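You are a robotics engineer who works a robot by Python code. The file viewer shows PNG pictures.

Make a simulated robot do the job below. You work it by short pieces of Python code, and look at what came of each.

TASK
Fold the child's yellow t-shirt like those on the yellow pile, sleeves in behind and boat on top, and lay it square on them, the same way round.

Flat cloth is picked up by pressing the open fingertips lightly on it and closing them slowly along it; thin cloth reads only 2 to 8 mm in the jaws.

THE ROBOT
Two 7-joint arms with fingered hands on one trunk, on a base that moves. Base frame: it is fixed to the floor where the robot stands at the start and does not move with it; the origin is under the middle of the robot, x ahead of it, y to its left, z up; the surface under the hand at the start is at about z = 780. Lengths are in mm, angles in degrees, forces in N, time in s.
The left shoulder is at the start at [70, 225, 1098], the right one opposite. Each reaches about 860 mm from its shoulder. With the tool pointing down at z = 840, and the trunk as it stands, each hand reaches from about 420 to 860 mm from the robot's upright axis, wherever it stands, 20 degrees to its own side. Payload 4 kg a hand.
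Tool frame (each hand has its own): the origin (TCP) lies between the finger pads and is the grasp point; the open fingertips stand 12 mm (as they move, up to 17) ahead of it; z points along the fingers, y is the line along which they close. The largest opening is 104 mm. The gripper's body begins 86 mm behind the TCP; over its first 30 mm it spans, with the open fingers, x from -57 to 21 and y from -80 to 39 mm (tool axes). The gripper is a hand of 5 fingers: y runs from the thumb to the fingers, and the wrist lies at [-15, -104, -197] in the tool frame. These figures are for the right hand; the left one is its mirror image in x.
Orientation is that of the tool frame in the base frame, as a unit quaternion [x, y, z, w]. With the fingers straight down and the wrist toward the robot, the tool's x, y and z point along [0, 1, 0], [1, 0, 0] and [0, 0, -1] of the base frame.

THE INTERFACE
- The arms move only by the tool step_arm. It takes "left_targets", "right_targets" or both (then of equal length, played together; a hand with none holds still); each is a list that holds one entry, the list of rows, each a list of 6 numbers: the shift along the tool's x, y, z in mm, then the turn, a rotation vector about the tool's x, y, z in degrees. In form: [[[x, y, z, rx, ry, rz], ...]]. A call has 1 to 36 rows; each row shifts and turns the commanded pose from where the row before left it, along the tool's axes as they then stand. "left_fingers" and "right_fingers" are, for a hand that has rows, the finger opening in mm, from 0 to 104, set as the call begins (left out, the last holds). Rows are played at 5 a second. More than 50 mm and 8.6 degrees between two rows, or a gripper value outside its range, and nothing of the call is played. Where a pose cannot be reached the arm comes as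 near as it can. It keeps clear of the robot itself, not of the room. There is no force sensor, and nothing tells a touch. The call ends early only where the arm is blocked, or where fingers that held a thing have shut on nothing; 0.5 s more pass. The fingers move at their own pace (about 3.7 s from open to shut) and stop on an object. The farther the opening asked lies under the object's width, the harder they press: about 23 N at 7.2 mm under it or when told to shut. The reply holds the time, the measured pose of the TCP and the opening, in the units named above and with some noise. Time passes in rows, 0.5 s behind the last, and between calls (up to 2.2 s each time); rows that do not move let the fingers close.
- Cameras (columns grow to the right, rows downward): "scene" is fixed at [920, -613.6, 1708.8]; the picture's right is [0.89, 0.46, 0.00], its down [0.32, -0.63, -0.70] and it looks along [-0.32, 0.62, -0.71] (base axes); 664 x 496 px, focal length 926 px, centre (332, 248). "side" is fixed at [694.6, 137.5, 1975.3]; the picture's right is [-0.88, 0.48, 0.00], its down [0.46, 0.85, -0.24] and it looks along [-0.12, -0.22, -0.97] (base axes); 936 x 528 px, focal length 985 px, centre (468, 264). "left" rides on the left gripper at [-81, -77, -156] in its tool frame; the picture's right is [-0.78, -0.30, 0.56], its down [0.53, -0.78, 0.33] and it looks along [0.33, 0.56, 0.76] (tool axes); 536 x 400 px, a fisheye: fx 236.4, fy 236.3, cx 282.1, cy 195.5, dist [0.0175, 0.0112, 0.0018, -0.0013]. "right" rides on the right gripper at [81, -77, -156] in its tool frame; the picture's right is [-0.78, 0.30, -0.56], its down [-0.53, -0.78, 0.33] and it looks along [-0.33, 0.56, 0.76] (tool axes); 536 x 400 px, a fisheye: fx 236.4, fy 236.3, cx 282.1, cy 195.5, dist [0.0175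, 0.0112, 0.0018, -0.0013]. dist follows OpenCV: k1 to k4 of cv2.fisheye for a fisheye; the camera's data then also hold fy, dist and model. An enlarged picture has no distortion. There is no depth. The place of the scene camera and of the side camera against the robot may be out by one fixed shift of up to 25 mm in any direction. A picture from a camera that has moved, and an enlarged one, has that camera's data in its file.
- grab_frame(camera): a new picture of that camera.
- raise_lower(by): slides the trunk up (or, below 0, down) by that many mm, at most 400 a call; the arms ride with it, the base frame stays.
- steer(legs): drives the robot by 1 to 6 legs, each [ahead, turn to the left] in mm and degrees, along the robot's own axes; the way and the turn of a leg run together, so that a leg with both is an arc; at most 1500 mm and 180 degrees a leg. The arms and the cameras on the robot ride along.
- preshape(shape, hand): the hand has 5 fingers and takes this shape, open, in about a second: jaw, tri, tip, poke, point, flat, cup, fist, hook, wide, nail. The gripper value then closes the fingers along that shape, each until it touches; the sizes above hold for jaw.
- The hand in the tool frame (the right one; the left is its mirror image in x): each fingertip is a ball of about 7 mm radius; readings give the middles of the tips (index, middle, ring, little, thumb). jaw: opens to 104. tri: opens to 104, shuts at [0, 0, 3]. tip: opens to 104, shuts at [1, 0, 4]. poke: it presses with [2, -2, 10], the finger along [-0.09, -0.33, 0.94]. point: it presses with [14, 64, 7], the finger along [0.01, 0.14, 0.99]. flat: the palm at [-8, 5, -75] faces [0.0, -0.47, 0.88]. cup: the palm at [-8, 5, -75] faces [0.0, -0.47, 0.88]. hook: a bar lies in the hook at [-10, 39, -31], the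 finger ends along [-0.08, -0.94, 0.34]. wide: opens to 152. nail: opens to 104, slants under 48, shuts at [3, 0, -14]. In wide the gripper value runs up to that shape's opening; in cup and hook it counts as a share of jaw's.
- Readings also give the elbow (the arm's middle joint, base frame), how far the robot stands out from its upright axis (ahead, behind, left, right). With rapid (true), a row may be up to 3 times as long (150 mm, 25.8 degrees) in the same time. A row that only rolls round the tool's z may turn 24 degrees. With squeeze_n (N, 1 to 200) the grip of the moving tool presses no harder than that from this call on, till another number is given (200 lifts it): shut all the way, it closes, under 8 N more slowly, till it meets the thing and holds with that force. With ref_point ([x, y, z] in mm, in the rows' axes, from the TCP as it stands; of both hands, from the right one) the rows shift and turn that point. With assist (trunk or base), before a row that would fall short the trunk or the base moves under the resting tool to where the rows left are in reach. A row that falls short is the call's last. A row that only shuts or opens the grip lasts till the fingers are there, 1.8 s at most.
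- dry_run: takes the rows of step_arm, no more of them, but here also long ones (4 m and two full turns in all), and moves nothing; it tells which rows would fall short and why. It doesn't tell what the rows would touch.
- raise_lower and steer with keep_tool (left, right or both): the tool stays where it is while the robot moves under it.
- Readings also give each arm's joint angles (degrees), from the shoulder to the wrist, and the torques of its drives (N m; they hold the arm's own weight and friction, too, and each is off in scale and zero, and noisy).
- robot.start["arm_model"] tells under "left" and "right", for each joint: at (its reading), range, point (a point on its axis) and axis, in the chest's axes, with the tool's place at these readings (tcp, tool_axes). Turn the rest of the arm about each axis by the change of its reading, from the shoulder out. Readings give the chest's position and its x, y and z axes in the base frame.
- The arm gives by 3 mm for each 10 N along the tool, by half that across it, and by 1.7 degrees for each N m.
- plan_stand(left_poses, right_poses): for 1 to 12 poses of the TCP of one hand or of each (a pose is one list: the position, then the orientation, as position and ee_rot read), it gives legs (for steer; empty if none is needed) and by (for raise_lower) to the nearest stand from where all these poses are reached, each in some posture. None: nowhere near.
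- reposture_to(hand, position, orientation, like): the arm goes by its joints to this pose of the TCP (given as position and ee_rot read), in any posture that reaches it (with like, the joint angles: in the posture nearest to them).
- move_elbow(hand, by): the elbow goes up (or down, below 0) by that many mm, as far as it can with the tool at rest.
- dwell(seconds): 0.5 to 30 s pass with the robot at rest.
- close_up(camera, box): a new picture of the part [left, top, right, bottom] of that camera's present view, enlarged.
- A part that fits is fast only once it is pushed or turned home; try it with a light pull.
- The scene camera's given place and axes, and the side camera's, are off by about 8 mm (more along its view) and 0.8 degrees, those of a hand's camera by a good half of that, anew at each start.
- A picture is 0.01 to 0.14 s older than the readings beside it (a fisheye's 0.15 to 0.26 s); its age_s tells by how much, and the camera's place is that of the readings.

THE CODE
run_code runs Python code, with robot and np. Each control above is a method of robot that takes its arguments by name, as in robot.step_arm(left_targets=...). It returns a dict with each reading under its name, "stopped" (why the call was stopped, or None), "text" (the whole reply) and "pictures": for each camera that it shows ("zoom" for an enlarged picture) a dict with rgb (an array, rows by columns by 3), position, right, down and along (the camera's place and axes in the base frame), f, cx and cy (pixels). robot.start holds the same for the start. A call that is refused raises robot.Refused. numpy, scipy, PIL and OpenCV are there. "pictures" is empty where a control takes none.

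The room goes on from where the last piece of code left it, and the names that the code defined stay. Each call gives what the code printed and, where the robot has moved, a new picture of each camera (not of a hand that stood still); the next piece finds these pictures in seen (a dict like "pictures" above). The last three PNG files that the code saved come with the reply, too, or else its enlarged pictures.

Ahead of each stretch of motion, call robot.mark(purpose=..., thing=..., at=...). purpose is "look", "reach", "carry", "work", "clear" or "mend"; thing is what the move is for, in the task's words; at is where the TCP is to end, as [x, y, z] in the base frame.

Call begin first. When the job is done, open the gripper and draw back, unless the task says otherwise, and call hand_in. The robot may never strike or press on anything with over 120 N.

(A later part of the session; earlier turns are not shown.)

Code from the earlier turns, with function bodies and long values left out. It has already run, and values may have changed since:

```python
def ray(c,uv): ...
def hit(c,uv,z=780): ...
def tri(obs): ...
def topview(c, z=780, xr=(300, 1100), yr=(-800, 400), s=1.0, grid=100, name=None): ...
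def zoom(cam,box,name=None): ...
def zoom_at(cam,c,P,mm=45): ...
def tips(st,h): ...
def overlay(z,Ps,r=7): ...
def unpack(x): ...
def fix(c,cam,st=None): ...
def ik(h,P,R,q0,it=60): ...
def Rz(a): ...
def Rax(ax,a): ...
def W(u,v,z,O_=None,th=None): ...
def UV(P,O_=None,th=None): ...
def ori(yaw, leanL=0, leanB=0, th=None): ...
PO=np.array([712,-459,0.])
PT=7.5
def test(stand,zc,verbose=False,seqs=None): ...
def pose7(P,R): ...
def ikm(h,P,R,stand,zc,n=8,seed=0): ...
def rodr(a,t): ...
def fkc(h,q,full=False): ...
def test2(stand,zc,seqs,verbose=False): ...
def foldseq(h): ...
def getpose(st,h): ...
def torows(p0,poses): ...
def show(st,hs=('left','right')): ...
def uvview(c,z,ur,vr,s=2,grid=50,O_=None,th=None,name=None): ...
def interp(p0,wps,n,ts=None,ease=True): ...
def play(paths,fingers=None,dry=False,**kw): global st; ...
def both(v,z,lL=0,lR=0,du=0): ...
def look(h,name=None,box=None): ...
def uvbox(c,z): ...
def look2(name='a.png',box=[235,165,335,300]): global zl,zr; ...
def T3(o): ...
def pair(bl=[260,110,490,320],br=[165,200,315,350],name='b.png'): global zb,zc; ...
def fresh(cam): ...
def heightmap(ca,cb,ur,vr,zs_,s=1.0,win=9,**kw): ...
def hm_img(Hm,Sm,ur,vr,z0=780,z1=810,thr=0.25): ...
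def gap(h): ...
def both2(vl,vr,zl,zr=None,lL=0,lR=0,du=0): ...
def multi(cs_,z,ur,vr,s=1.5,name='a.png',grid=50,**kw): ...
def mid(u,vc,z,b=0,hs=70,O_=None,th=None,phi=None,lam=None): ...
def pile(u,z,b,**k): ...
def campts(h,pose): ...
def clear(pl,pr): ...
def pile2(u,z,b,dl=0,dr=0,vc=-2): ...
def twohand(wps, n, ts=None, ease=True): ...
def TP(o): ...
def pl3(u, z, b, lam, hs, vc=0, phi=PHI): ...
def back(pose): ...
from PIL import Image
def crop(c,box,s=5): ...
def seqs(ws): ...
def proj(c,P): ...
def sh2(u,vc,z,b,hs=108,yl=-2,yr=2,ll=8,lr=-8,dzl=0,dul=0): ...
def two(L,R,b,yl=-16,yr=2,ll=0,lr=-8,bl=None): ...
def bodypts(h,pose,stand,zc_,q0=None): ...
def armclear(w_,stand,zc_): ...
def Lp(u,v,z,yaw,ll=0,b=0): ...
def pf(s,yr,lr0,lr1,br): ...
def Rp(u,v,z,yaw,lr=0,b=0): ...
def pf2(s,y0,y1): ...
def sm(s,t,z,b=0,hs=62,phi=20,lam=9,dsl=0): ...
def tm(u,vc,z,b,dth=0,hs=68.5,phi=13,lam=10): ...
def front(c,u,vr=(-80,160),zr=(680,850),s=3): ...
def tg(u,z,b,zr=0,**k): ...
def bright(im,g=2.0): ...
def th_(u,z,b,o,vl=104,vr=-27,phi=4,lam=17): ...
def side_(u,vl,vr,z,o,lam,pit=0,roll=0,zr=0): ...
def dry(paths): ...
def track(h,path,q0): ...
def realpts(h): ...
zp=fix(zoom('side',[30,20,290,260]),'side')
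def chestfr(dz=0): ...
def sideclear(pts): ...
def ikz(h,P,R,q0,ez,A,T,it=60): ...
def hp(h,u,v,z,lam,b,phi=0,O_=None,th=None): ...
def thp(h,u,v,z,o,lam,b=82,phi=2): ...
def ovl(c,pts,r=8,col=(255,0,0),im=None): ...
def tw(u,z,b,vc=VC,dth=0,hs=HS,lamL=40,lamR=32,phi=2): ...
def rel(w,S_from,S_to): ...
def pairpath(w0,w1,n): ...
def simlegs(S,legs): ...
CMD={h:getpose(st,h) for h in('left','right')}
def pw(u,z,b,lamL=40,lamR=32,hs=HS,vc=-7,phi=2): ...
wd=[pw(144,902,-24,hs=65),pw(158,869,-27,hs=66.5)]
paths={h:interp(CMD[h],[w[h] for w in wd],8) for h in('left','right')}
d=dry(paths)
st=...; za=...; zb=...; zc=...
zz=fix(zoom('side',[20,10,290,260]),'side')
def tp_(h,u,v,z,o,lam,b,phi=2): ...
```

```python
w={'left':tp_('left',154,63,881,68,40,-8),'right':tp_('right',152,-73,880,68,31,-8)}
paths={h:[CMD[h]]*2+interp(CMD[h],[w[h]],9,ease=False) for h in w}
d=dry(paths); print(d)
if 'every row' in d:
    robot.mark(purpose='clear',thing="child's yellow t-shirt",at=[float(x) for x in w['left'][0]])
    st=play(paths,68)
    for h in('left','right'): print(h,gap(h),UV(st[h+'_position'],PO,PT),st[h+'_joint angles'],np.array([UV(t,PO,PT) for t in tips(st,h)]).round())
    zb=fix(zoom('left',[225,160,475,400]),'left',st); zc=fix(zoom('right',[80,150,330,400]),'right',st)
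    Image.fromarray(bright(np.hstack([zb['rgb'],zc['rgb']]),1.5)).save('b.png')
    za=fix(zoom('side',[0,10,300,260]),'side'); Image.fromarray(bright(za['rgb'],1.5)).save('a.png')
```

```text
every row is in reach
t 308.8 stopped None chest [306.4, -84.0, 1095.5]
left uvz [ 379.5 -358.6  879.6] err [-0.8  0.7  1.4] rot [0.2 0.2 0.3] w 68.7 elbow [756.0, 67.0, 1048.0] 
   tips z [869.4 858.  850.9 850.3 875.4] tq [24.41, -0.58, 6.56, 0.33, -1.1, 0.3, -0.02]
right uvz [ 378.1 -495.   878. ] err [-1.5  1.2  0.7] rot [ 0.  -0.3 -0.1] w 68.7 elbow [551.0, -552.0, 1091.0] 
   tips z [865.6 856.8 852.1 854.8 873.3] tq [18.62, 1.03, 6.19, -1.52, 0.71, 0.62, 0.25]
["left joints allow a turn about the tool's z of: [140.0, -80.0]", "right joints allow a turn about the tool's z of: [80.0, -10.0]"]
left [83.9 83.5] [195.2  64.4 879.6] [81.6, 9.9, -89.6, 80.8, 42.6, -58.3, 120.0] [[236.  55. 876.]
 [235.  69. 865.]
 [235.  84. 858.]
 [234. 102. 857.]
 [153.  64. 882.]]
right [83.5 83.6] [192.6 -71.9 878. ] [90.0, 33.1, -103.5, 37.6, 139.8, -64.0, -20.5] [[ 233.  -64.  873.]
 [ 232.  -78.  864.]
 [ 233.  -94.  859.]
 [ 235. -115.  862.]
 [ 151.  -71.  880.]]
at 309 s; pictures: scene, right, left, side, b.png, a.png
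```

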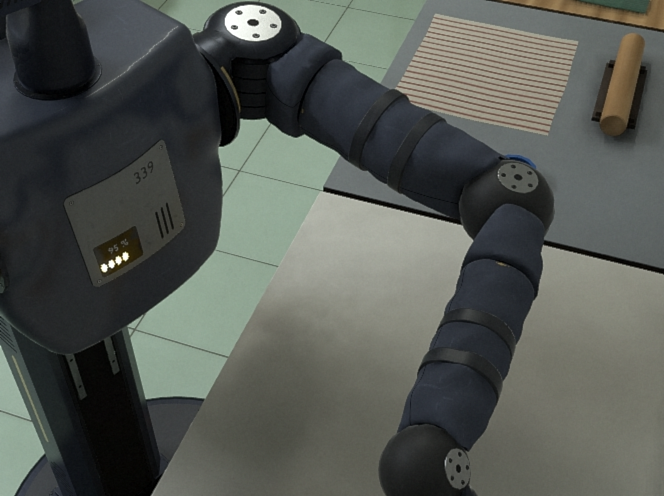

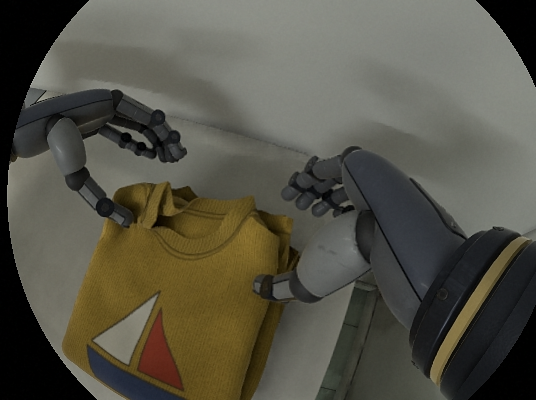

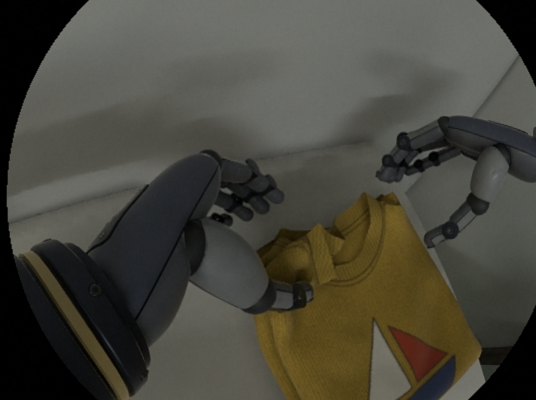

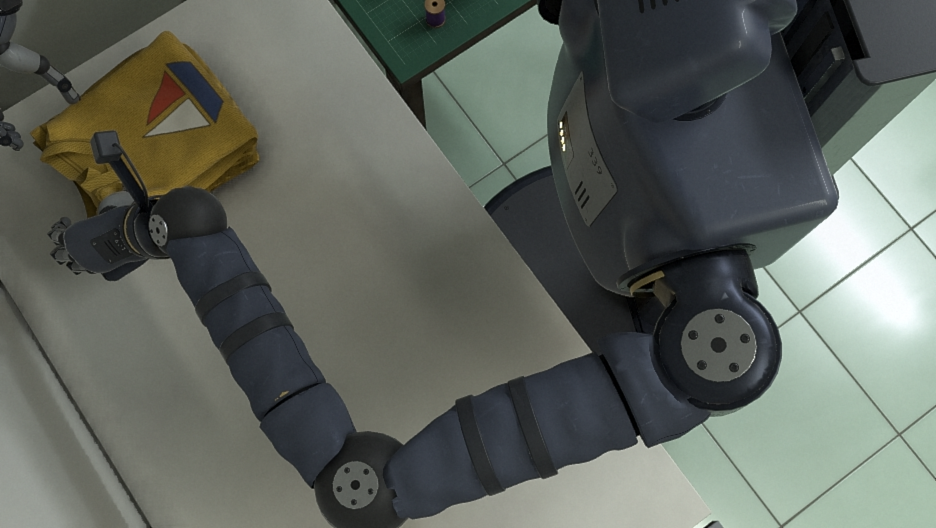

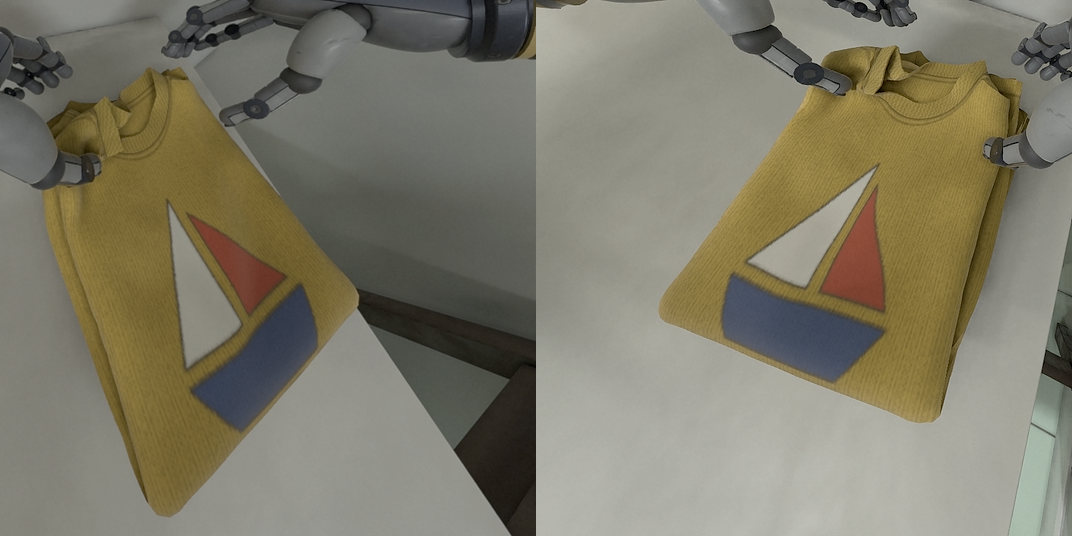

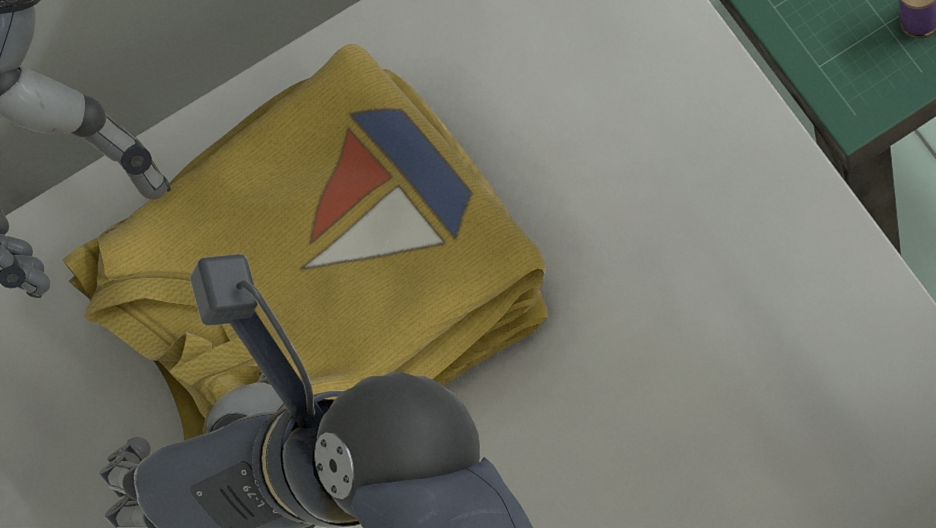

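```python
zb=fix(zoom('left',[245,185,405,335]),'left',st); zc=fix(zoom('right',[95,165,235,285]),'right',st)
Image.fromarray(bright(np.hstack([zb['rgb'],zc['rgb']]),1.6)).save('b.png')
za=fix(zoom('side',[20,110,180,240]),'side'); Image.fromarray(bright(za['rgb'],1.6)).save('a.png')
multi([fresh('left'),fresh('right'),fresh('side')],865,(100,250),(-110,120),2.2,'c.png',50,O_=PO,th=PT)
```

```text
at 309 s; pictures: b.png, a.png, c.png
```

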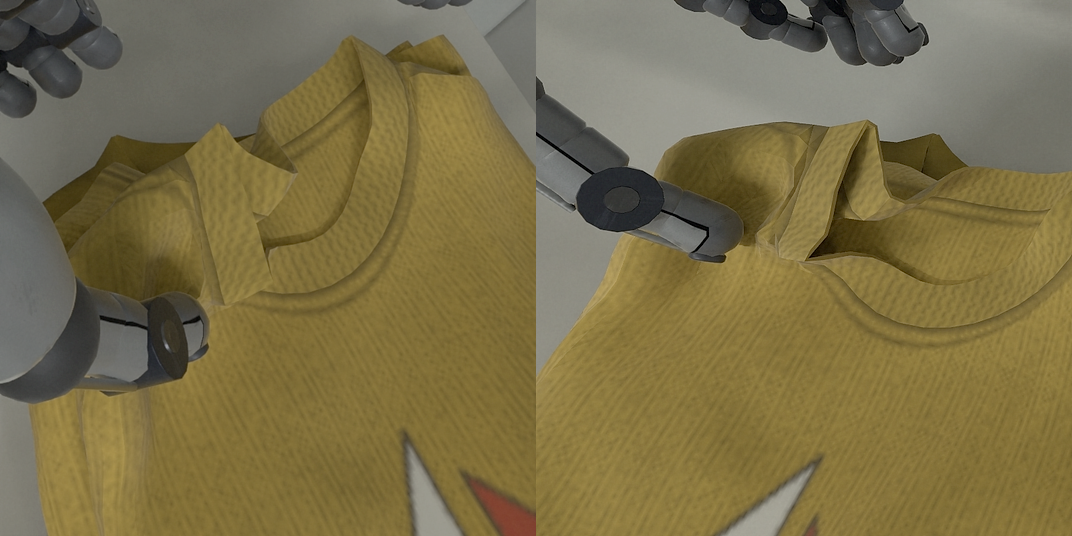

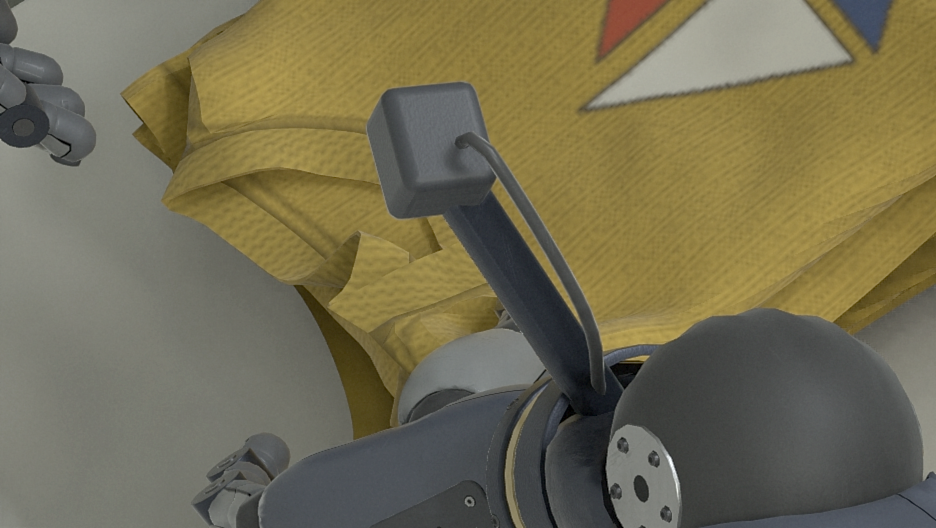

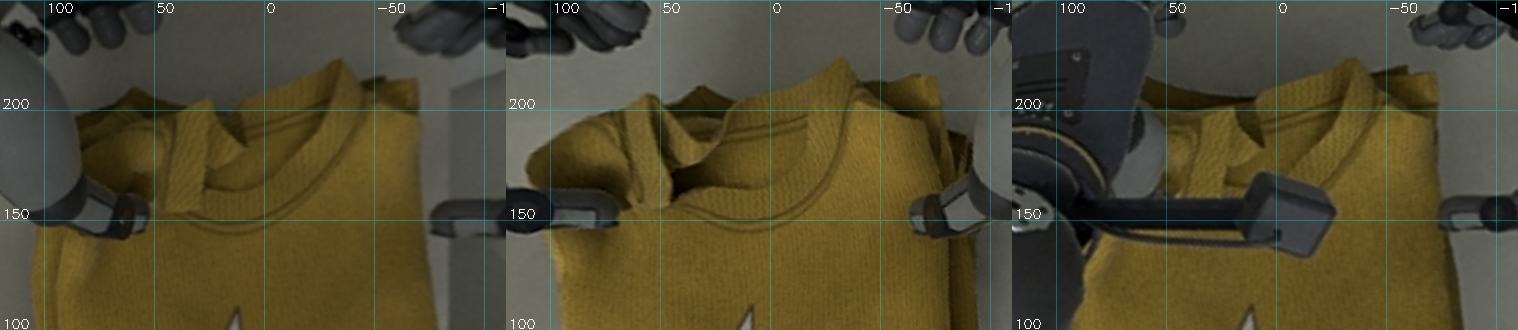

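```python
for n,o in [('L collar tip',[(zb,(221,123)),(zc,(337,122)),(za,(330,305))]),('back kink',[(zb,(296,172)),(zc,(352,195)),(za,(360,232))]),('front kink',[(zb,(270,283)),(zc,(272,262))]),('seam',[(zb,(186,158)),(zc,(292,127)),(za,(372,335))]),('seam low',[(zb,(224,305)),(zc,(242,256))]),('R tip',[(zb,(349,36)),(za,(163,203))]),('R hem',[(zb,(443,35)),(za,(121,95))]),('R sh',[(zb,(470,74)),(za,(189,57))])]:
    print(n,TP(o))
zl=fix(zoom('left',[225,160,475,400]),'left',st); zr_=fix(zoom('right',[60,150,330,400]),'right',st); zs_=fix(zoom('side',[0,10,300,260]),'side')
ur,vr=(-25,235),(-110,115)
H1,S1_=heightmap(zl,zr_,ur,vr,np.arange(835,905,1.5),O_=PO,th=PT,win=7)
H2,S2_=heightmap(zr_,zs_,ur,vr,np.arange(835,905,1.5),O_=PO,th=PT,win=7)
Image.fromarray(np.hstack([hm_img(H1,S1_,ur,vr,840,895,0.3),hm_img(H2,S2_,ur,vr,840,895,0.3)])).save('a.png')
```

```text
L collar tip (array([196.9,  34.6, 892.1]), [1.0, 0.7, 0.6])
back kink (array([178.8,  19.1, 889.2]), [1.1, 0.4, 0.8])
front kink (array([154.7,  35.3, 878.7]), [0.5, 0.5])
seam (array([191.5,  47.6, 889.7]), [1.4, 0.7, 0.7])
seam low (array([153.8,  47.9, 873.7]), [0.5, 0.5])
R tip (array([224.8, -37.8, 860.7]), [0.4, 0.4])
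R hem (array([218.6, -79.3, 853.8]), [0.3, 0.3])
R sh (array([195.9, -69.4, 866.4]), [1.2, 1.2])
at 309 s; pictures: a.png
```

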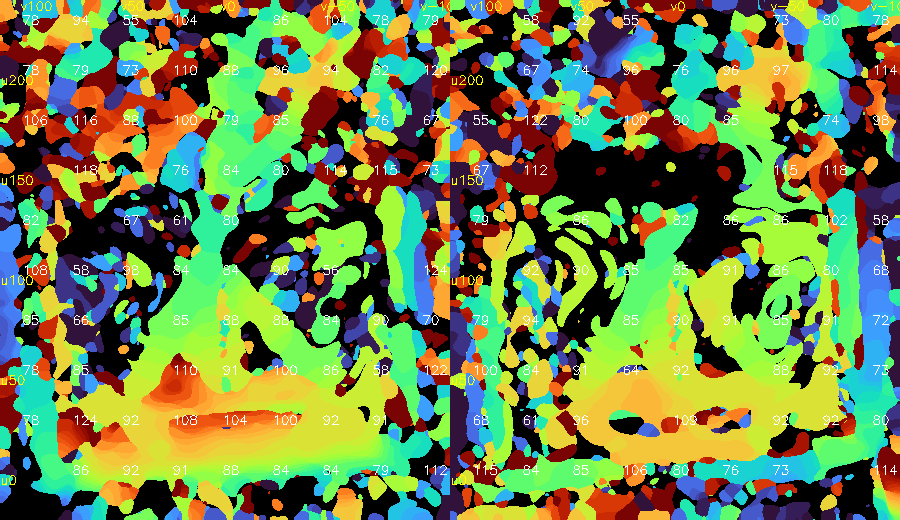

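```python
LW=[(160,62,899,-8),(181,54,906,-6),(187,55,893,-5),(198,64,877,-5),(202,70,872,-5),(203,72,886,-5),(203,84,925,-3)]
RW=[(160,-68,892,-4),(183,-57,893,4),(189,-55,879,6),(190,-57,870,6),(191,-66,869,6),(191,-67,884,6),(191,-80,925,6)]
ts=[0,2.2,4.6,6.4,8.8,10.6,12.2,15]
paths={'left':interp(CMD['left'],[tp_('left',u,v,z,68,40,b) for u,v,z,b in LW],17,ts,False),'right':interp(CMD['right'],[tp_('right',u,v,z,68,31,b) for u,v,z,b in RW],17,ts,False)}
for h in paths: print(h,np.array([UV(P+R@np.array([0,-42,2.8]),PO,PT) for P,R in paths[h]]).round().astype(int).tolist())
d=dry(paths); print(d)
if 'every row' in d:
    robot.mark(purpose='work',thing="child's yellow t-shirt",at=[float(x) for x in paths['left'][11][0]])
    st=play(paths,68)
    zb=fix(zoom('left',[215,190,465,400]),'left',st); zc=fix(zoom('right',[100,190,330,400]),'right',st)
    Image.fromarray(bright(np.hstack([zb['rgb'],zc['rgb']]),1.5)).save('b.png')
    za=fix(zoom('side',[0,10,300,260]),'side'); Image.fromarray(bright(za['rgb'],1.5)).save('a.png')
```

```text
left [[155, 63, 890], [158, 62, 896], [163, 61, 901], [172, 57, 904], [180, 54, 906], [184, 54, 903], [186, 55, 895], [190, 57, 888], [194, 60, 882], [198, 64, 877], [200, 67, 874], [202, 70, 872], [203, 71, 878], [203, 72, 888], [203, 75, 898], [203, 79, 910], [203, 84, 925]]
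right [[154, -72, 886], [158, -69, 891], [163, -66, 893], [173, -61, 894], [182, -57, 893], [186, -56, 889], [189, -55, 881], [189, -55, 876], [190, -56, 872], [190, -57, 870], [191, -62, 869], [191, -66, 869], [191, -67, 875], [191, -67, 886], [191, -70, 897], [191, -74, 910], [191, -80, 925]]
every row is in reach
t 313.1 stopped None chest [306.5, -83.7, 1094.3]
left uvz [ 428.9 -337.   927.2] err [-0.3  0.9  1.3] rot [ 0.1  0.3 -0. ] w 68.7 elbow [761.0, 88.0, 1078.0] 
   tips z [920.5 909.  902.  901.4 919.4] tq [25.8, 0.52, 6.62, 0.06, -0.91, 0.47, -0.02]
right uvz [ 416.6 -501.1  933.4] err [-1.4  1.7  0.9] rot [ 0.1 -0.1 -0.2] w 68.7 elbow [550.0, -553.0, 1088.0] 
   tips z [931.1 922.3 917.8 920.9 918.5] tq [19.14, 1.28, 6.43, -0.17, 0.74, 0.61, 0.23]
["left joints allow a turn about the tool's z of: [130.0, -80.0]", "right joints allow a turn about the tool's z of: [90.0, -10.0]"]
at 313 s; pictures: scene, right, left, side, b.png, a.png
```

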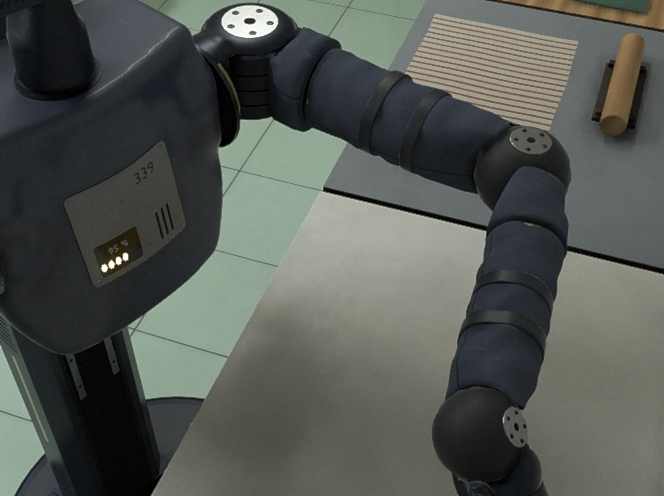

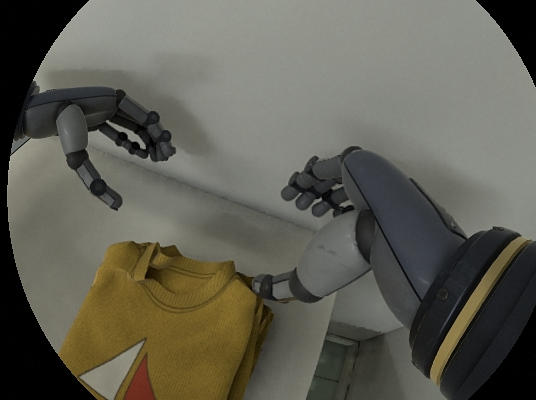

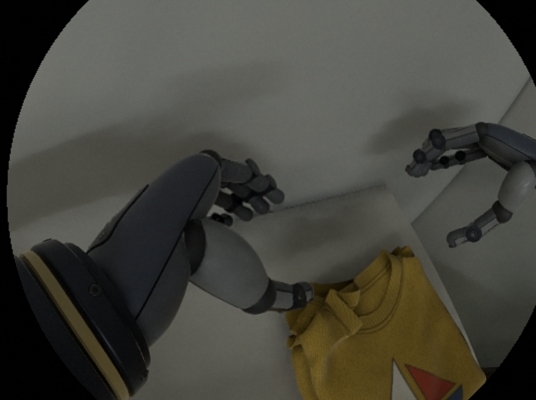

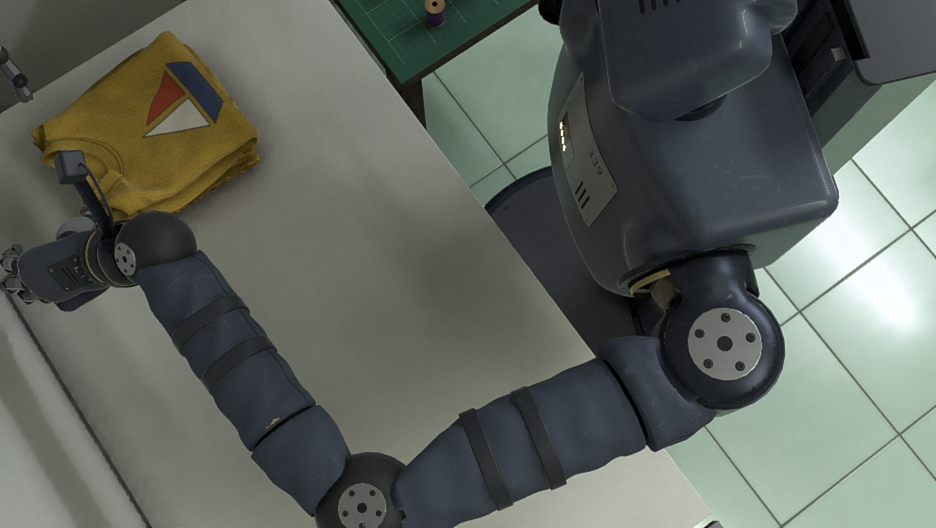

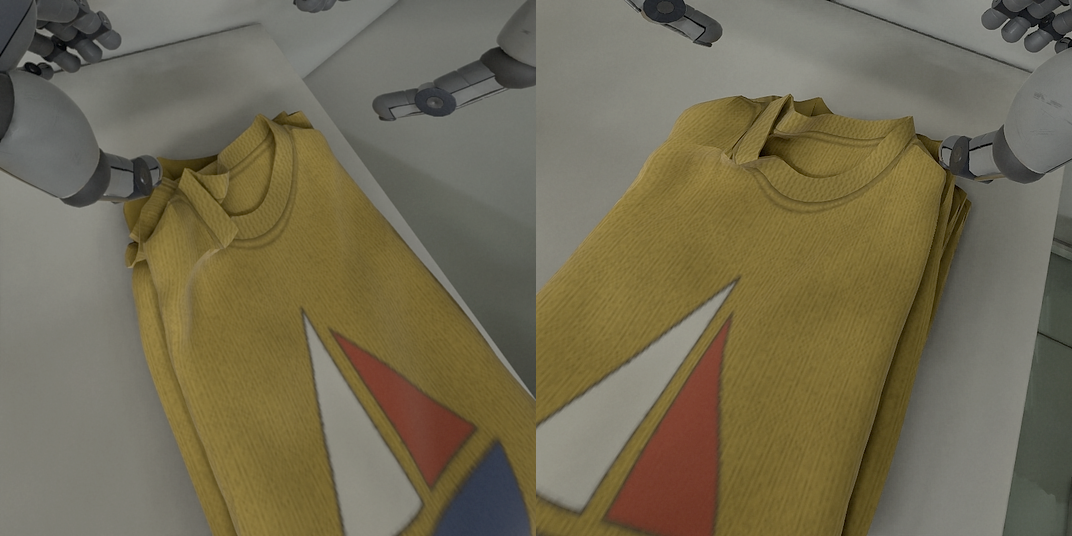

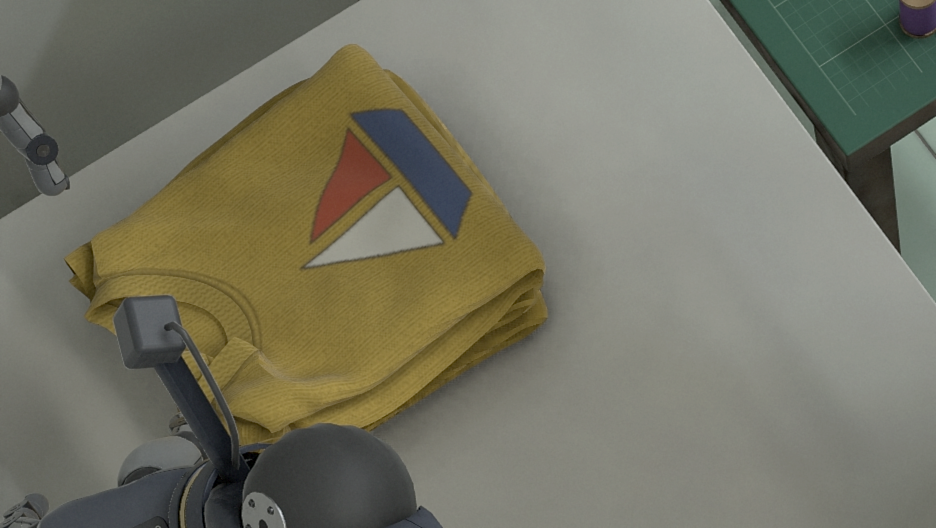

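```python
zb=fix(zoom('left',[275,270,385,380]),'left',st); zc=fix(zoom('right',[90,225,200,325]),'right',st)
Image.fromarray(bright(np.hstack([zb['rgb'],zc['rgb']]),1.6)).save('b.png')
za=fix(zoom('side',[60,140,190,235]),'side'); Image.fromarray(bright(za['rgb'],1.6)).save('a.png')
multi([fresh('left'),fresh('right'),fresh('side')],865,(100,250),(-110,120),2.2,'c.png',50,O_=PO,th=PT)
```

```text
at 313 s; pictures: b.png, a.png, c.png
```

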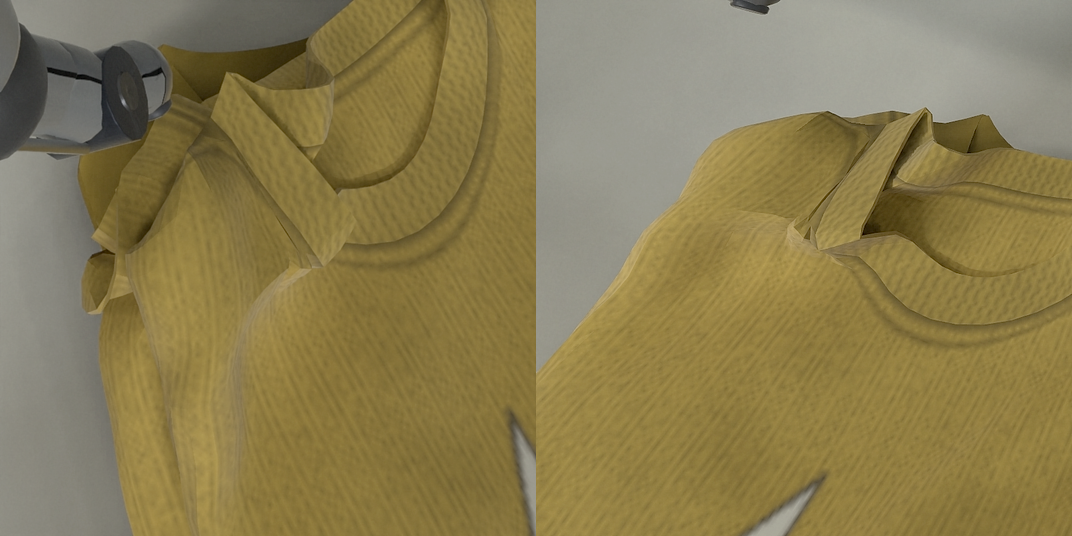

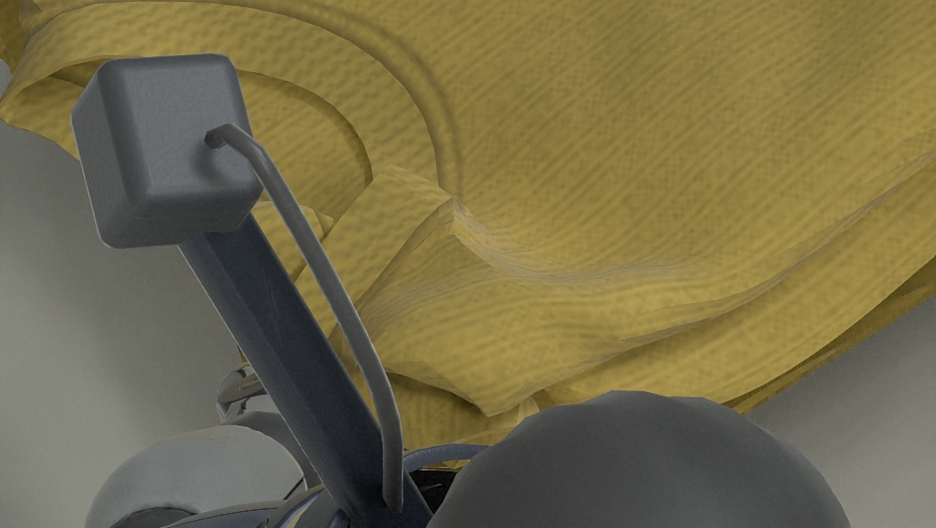

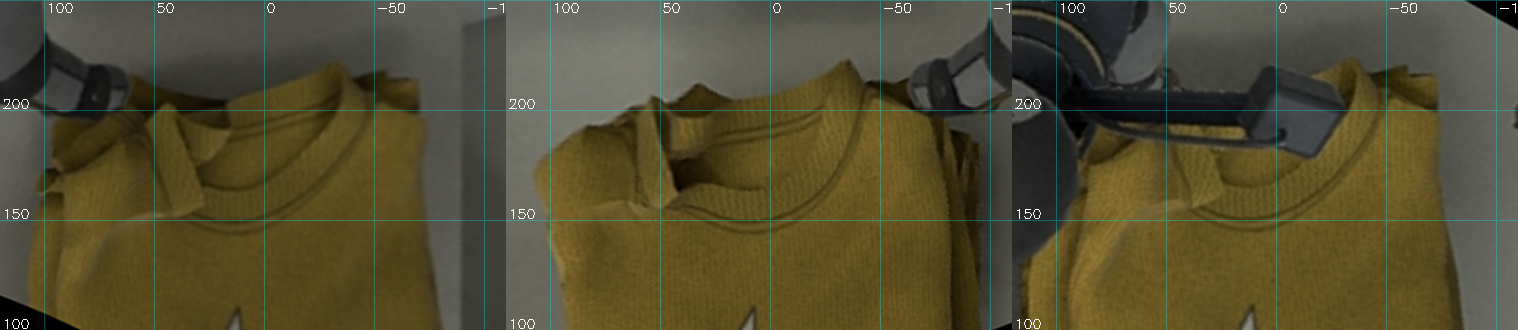

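```python
for n,o in [('L collar tip',[(zb,(229,72)),(zc,(389,108))]),('collar seam',[(zb,(212,117)),(zc,(354,123)),(za,(330,345))]),('pleat',[(zb,(323,265)),(zc,(282,249)),(za,(453,198))]),('pleat2',[(zb,(291,263)),(zc,(251,229)),(za,(453,236))]),('sh corner',[(zb,(127,254)),(zc,(168,152)),(za,(488,415))]),('sh top',[(zb,(186,160)),(zc,(290,112)),(za,(378,365))])]:
    print(n,TP(o))
zl=fix(zoom('left',[260,230,420,400]),'left',st); zr_=fix(zoom('right',[70,225,270,380]),'right',st); zs_=fix(zoom('side',[20,100,200,250]),'side')
ur,vr=(100,235),(-100,115)
H1,S1_=heightmap(zl,zs_,ur,vr,np.arange(845,895,1.0),O_=PO,th=PT,win=7)
H2,S2_=heightmap(zr_,zs_,ur,vr,np.arange(845,895,1.0),O_=PO,th=PT,win=7)
H3,S3_=heightmap(zr_,zl,ur,vr,np.arange(845,895,1.0),O_=PO,th=PT,win=7)
Image.fromarray(np.hstack([hm_img(H,S,ur,vr,845,895,0.3) for H,S in((H1,S1_),(H2,S2_),(H3,S3_))])).save('a.png')
```

```text
L collar tip (array([202.4,  47. , 875.3]), [0.5, 0.5])
collar seam (array([193.3,  55.3, 873. ]), [0.9, 1.4, 1.1])
pleat (array([153.6,  44.1, 876.2]), [1.0, 0.3, 0.9])
pleat2 (array([156.5,  53.5, 880.6]), [0.3, 1.8, 2.0])
sh corner (array([169.3,  92.1, 882.3]), [1.8, 5.1, 3.2])
sh top (array([186. ,  69.5, 883. ]), [1.1, 1.8, 0.8])
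at 313 s; pictures: a.png
```

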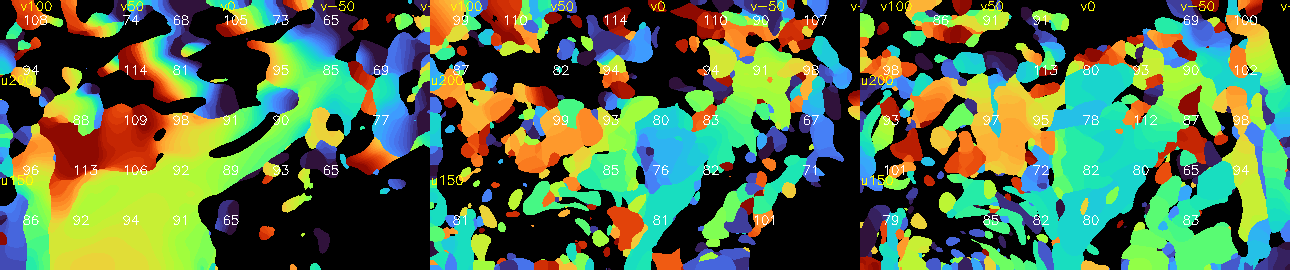

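```python
LW=[(182,64,908),(174,58,888),(176,58,872),(189,61,869),(200,64,868),(201,65,882),(199,78,928)]
ts=[0,3,5,7,9.3,11.6,13.4,16.5]
wr=hp('right',150,-170,1020,25,15,2,PO,PT)
paths={'left':interp(CMD['left'],[tp_('left',u,v,z,68,40,-5) for u,v,z in LW],18,ts,False),'right':interp(CMD['right'],[wr],12)}
paths['right']+= [paths['right'][-1]]*6
print(np.array([UV(P+R@np.array([0,-42,2.8]),PO,PT) for P,R in paths['left']]).round().astype(int).tolist())
A,T=chestfr(); q,e,mg,pts=ik('right',A.T@(wr[0]-T),A.T@wr[1],st['right_joint angles'],15); print(q.round(),e,(pts@A.T+T)[[3,5]].round())
d=dry(paths); print(d)
if 'every row' in d:
    robot.mark(purpose='work',thing="child's yellow t-shirt",at=[float(x) for x in paths['left'][12][0]])
    st=play(paths,68)
    zb=fix(zoom('left',[255,230,425,400]),'left',st); c=fresh('right'); p=proj(c,W(120,0,865,PO,PT)); zc=fix(zoom('right',[p[0]-90,min(p[1]-90,220),p[0]+90,min(p[1]+90,400)]),'right',st)
    Image.fromarray(bright(np.hstack([zb['rgb'],zc['rgb']]),1.5)).save('b.png')
    za=fix(zoom('side',[0,10,300,260]),'side'); Image.fromarray(bright(za['rgb'],1.5)).save('a.png')
```

```text
[[195, 76, 921], [189, 70, 916], [183, 65, 910], [178, 61, 902], [175, 58, 892], [174, 58, 883], [175, 58, 875], [177, 58, 871], [182, 59, 870], [188, 61, 869], [194, 62, 869], [198, 63, 868], [200, 64, 869], [201, 65, 876], [201, 66, 886], [201, 68, 897], [200, 73, 911], [199, 78, 928]]
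[ 91.  51. -77.  48. 127. -65. -29.] 5.157991424879193e-13 [[ 469. -612. 1103.]
 [ 753. -726. 1158.]]
every row is in reach
t 317.1 stopped None chest [306.7, -83.8, 1094.0]
left uvz [ 425.6 -342.2  928.4] err [0.3 1.7 1. ] rot [-0.1  0.2  0.2] w 68.7 elbow [761.0, 82.0, 1080.0] 
   tips z [920.5 909.  901.9 901.3 921.9] tq [25.42, 0.28, 6.76, 0.01, -0.8, 0.37, -0.07]
right uvz [ 335.5 -592.2 1020.7] err [-0.9  1.2  0.7] rot [ 0.4 -0.   0.1] w 68.7 elbow [465.0, -613.0, 1122.0] 
   tips z [1023.6 1016.6 1014.  1019.3  999.7] tq [16.1, -0.97, 7.59, -0.67, 0.72, 0.73, 0.23]
["left joints allow a turn about the tool's z of: [130.0, -80.0]", "right joints allow a turn about the tool's z of: [120.0, -20.0]"]
at 317 s; pictures: scene, right, left, side, b.png, a.png
```

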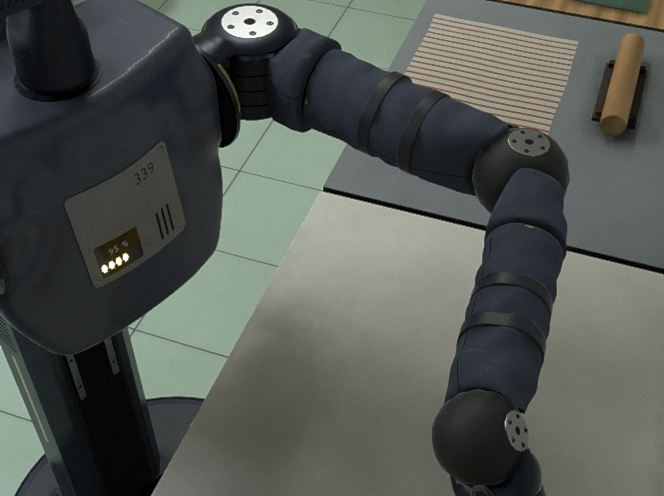

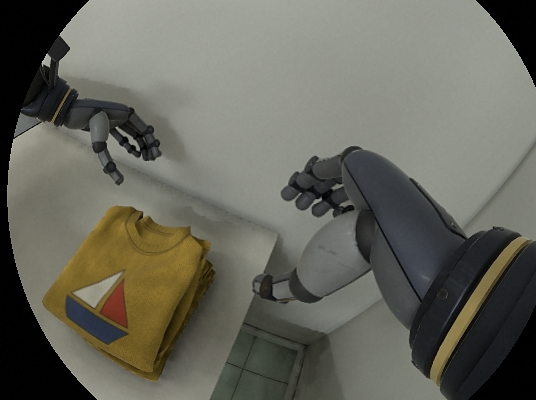

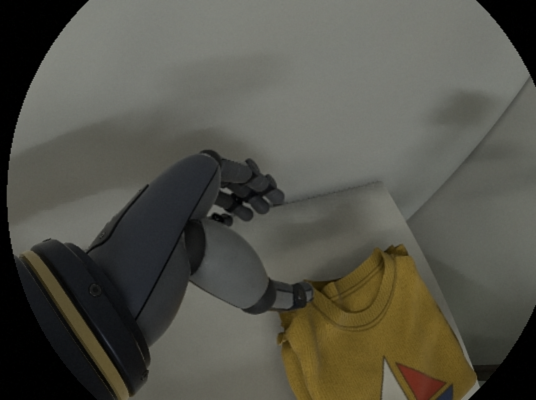

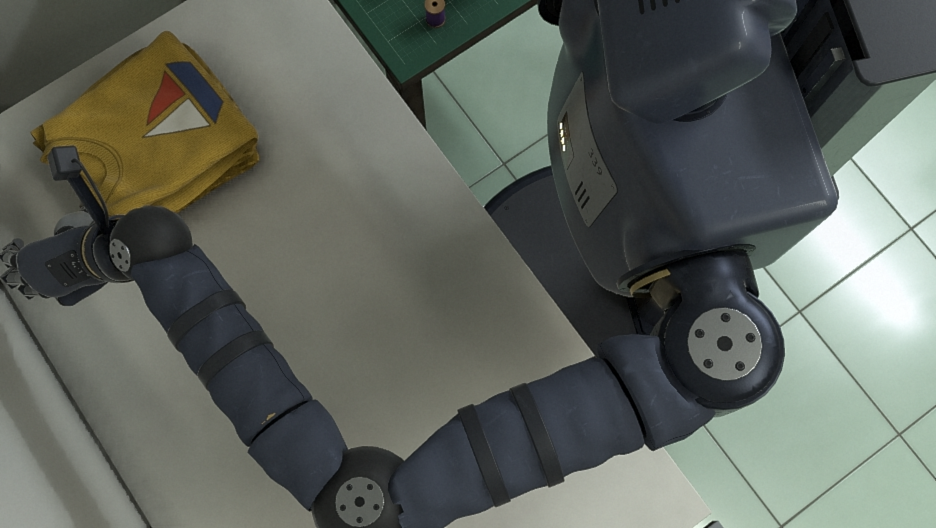

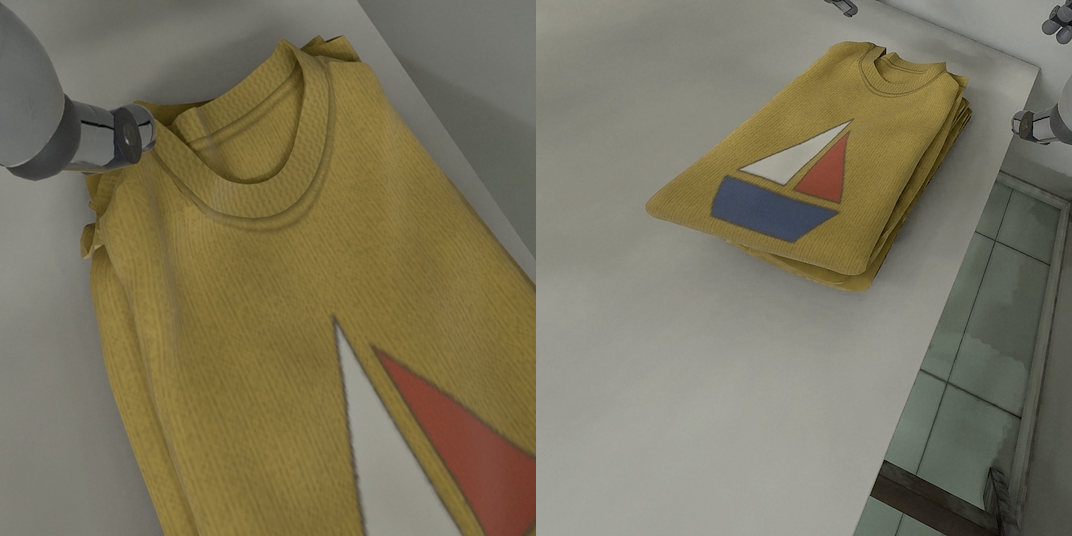

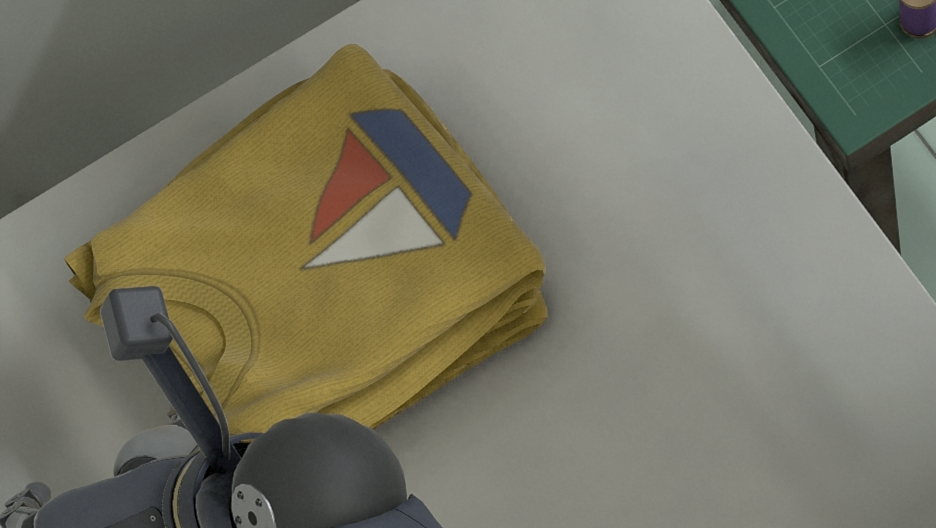

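```python
wl_=hp('left',170,250,1020,32,15,2,PO,PT)
paths={'left':interp(CMD['left'],[wl_],10)}
d=dry(paths); print(d)
if 'every row' in d:
    robot.mark(purpose='clear',thing="child's yellow t-shirt",at=[float(x) for x in wl_[0]])
    st=play(paths,68)
    za=fix(zoom('side',[10,10,290,270]),'side'); Image.fromarray(bright(za['rgb'],1.5)).save('a.png')
    out=[]
    for h in('left','right'):
        c=fresh(h); p=proj(c,W(105,0,850,PO,PT)); r=75 if h=='left' else 105
        z=fix(zoom(h,[max(p[0]-r,0),min(p[1]-r,400-2*r),p[0]+r,min(p[1]+r,400)]),h,st); out.append(z)
    zb,zc=out; Image.fromarray(bright(np.hstack([zb['rgb'],zc['rgb']]),1.5)).save('b.png')
    uvview(za,865,(-40,250),(-130,130),2,50,O_=PO,th=PT,name='/tmp/_a.bmp'); uvview(zp,838,(-40,250),(-130,130),2,50,O_=PO,th=PT,name='/tmp/_b.bmp')
    Image.fromarray(bright(np.hstack([np.array(Image.open('/tmp/_a.bmp')),np.array(Image.open('/tmp/_b.bmp'))]),1.5)).save('c.png')
```

```text
every row is in reach
t 319.4 stopped None chest [306.4, -83.7, 1095.6]
left uvz [ 352.6 -171.4 1020.4] err [-0.1  1.9  0.4] rot [0.1 0.2 0.2] w 68.7 elbow [742.0, 221.0, 1145.0] 
   tips z [1025.3 1016.  1011.9 1013.4  999.5] tq [19.42, 0.45, 6.47, -1.3, -1.36, 0.16, -0.06]
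["left joints allow a turn about the tool's z of: [360.0, -70.0]"]
Traceback (most recent call last):
  File "code190", line 11, in <module>
    z=fix(zoom(h,[max(p[0]-r,0),min(p[1]-r,400-2*r),p[0]+r,min(p[1]+r,400)]),h,st); out.append(z)
          ~~~~^^^^^^^^^^^^^^^^^^^^^^^^^^^^^^^^^^^^^^^^^^^^^^^^^^^^^^^^^^^^^^
  File "code3", line 2, in zoom
    z=robot.close_up(camera=cam,box=[int(b) for b in box])['pictures']['zoom']
      ~~~~~~~~~~~~~~^^^^^^^^^^^^^^^^^^^^^^^^^^^^^^^^^^^^^^
Refused: 542 is not a number from 0 to 536
at 319 s; pictures: scene, left, side, a.png
```

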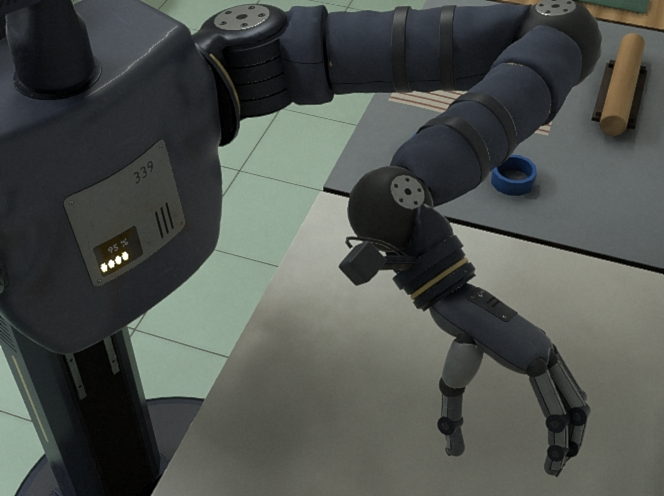

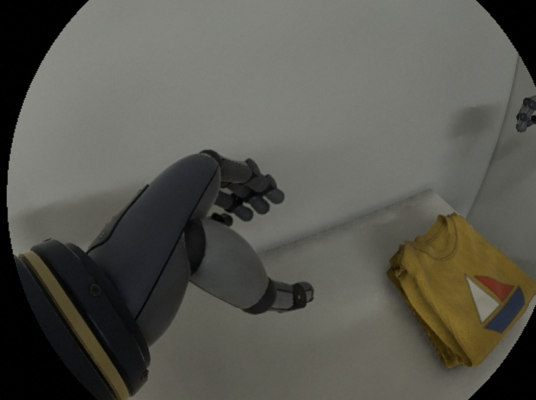

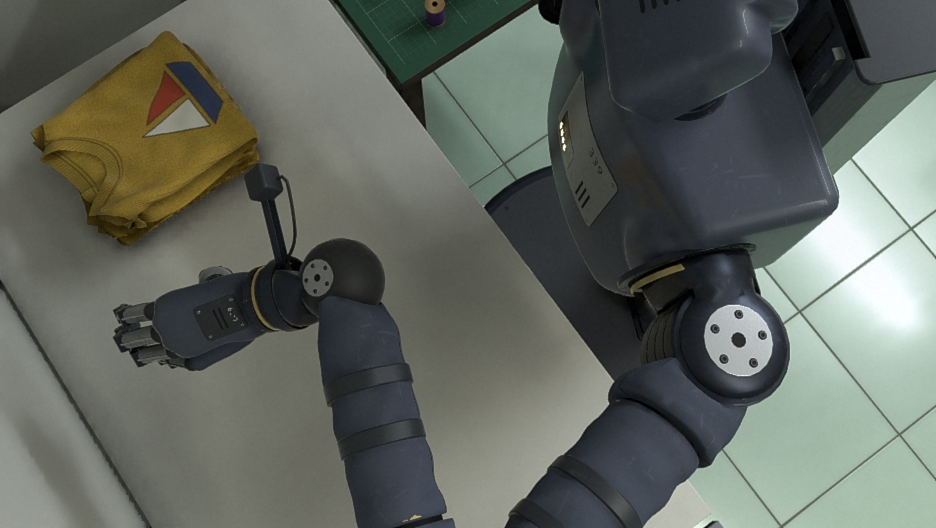

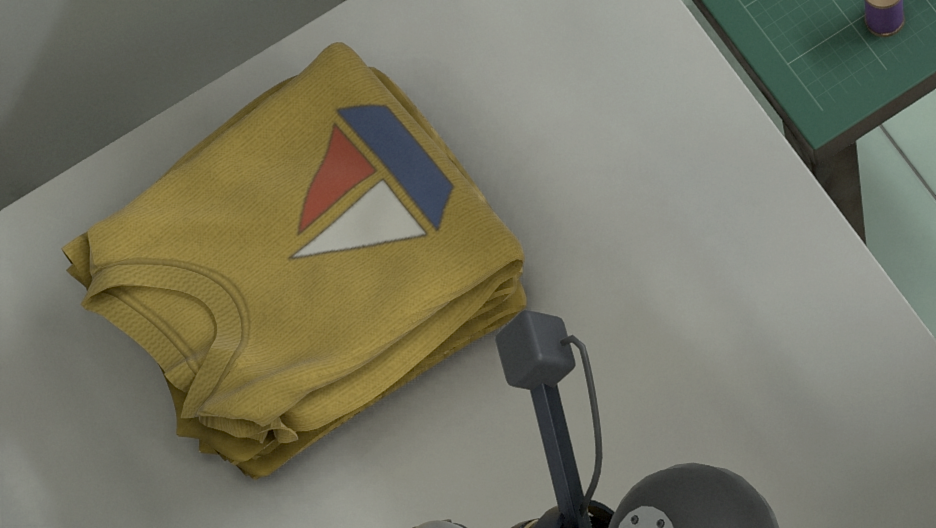

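```python
zb=fix(zoom('left',[375,205,536,380]),'left',st); zc=fix(zoom('right',[35,195,230,390]),'right',st)
Image.fromarray(bright(np.hstack([zb['rgb'],zc['rgb']]),1.6)).save('b.png')
uvview(za,865,(-40,250),(-130,130),2,50,O_=PO,th=PT,name='/tmp/_a.bmp'); uvview(zp,838,(-40,250),(-130,130),2,50,O_=PO,th=PT,name='/tmp/_b.bmp')
Image.fromarray(bright(np.hstack([np.array(Image.open('/tmp/_a.bmp')),np.array(Image.open('/tmp/_b.bmp'))]),1.5)).save('c.png')
for n,p,z in [('white top',(290,258),863),('white L',(427,235),874),('red R',(335,123),870),('corner L',(523,257),861),('corner R',(336,42),863),('tip R',(83,303),861),('tip L',(183,417),868),('sh L',(265,428),872),('hem R',(63,250),854),('hem L',(296,440),858)]:
    print(n,UV(hit(za,p,z),PO,PT))
```

```text
white top [110.9   9.6 863. ]
white L [ 38.3  50.1 874. ]
red R [ 44.3 -44.2 870. ]
corner L [ -0.2  88.5 861. ]
corner R [ 15.8 -93.3 863. ]
tip R [223.4 -38.4 861. ]
tip L [210.7  59.5 868. ]
sh L [175.7  94.5 872. ]
hem R [217.4 -78.4 854. ]
hem L [166.6 104.8 858. ]
at 319 s; pictures: b.png, c.png
```

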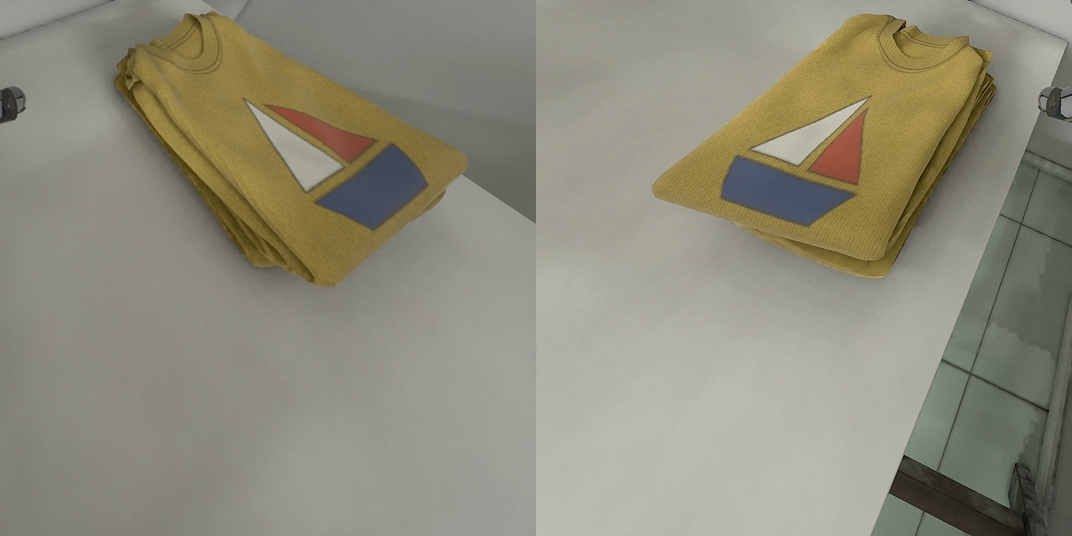

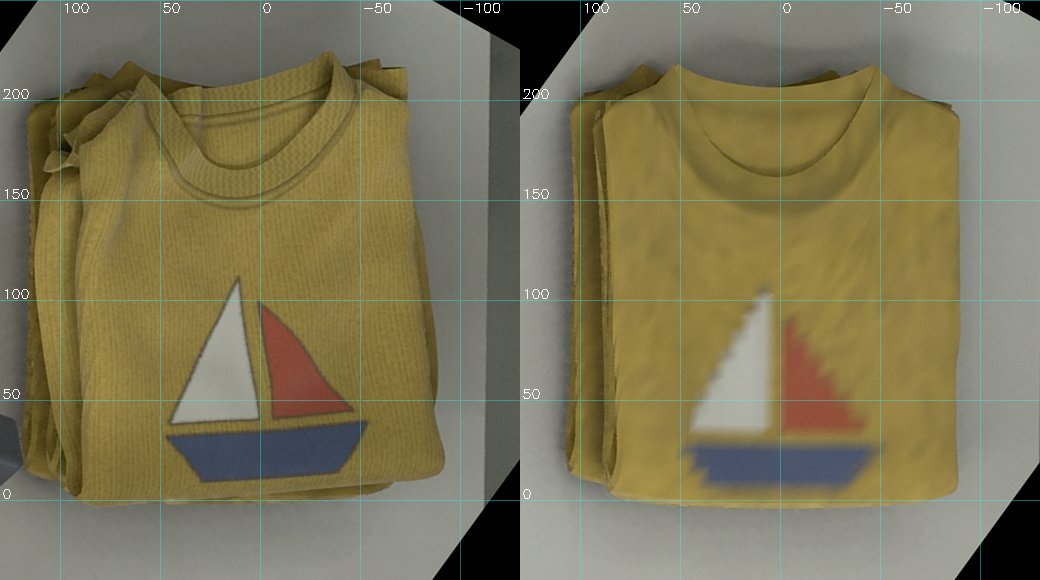

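Request:
hand_in()

```text
Handed in.
```

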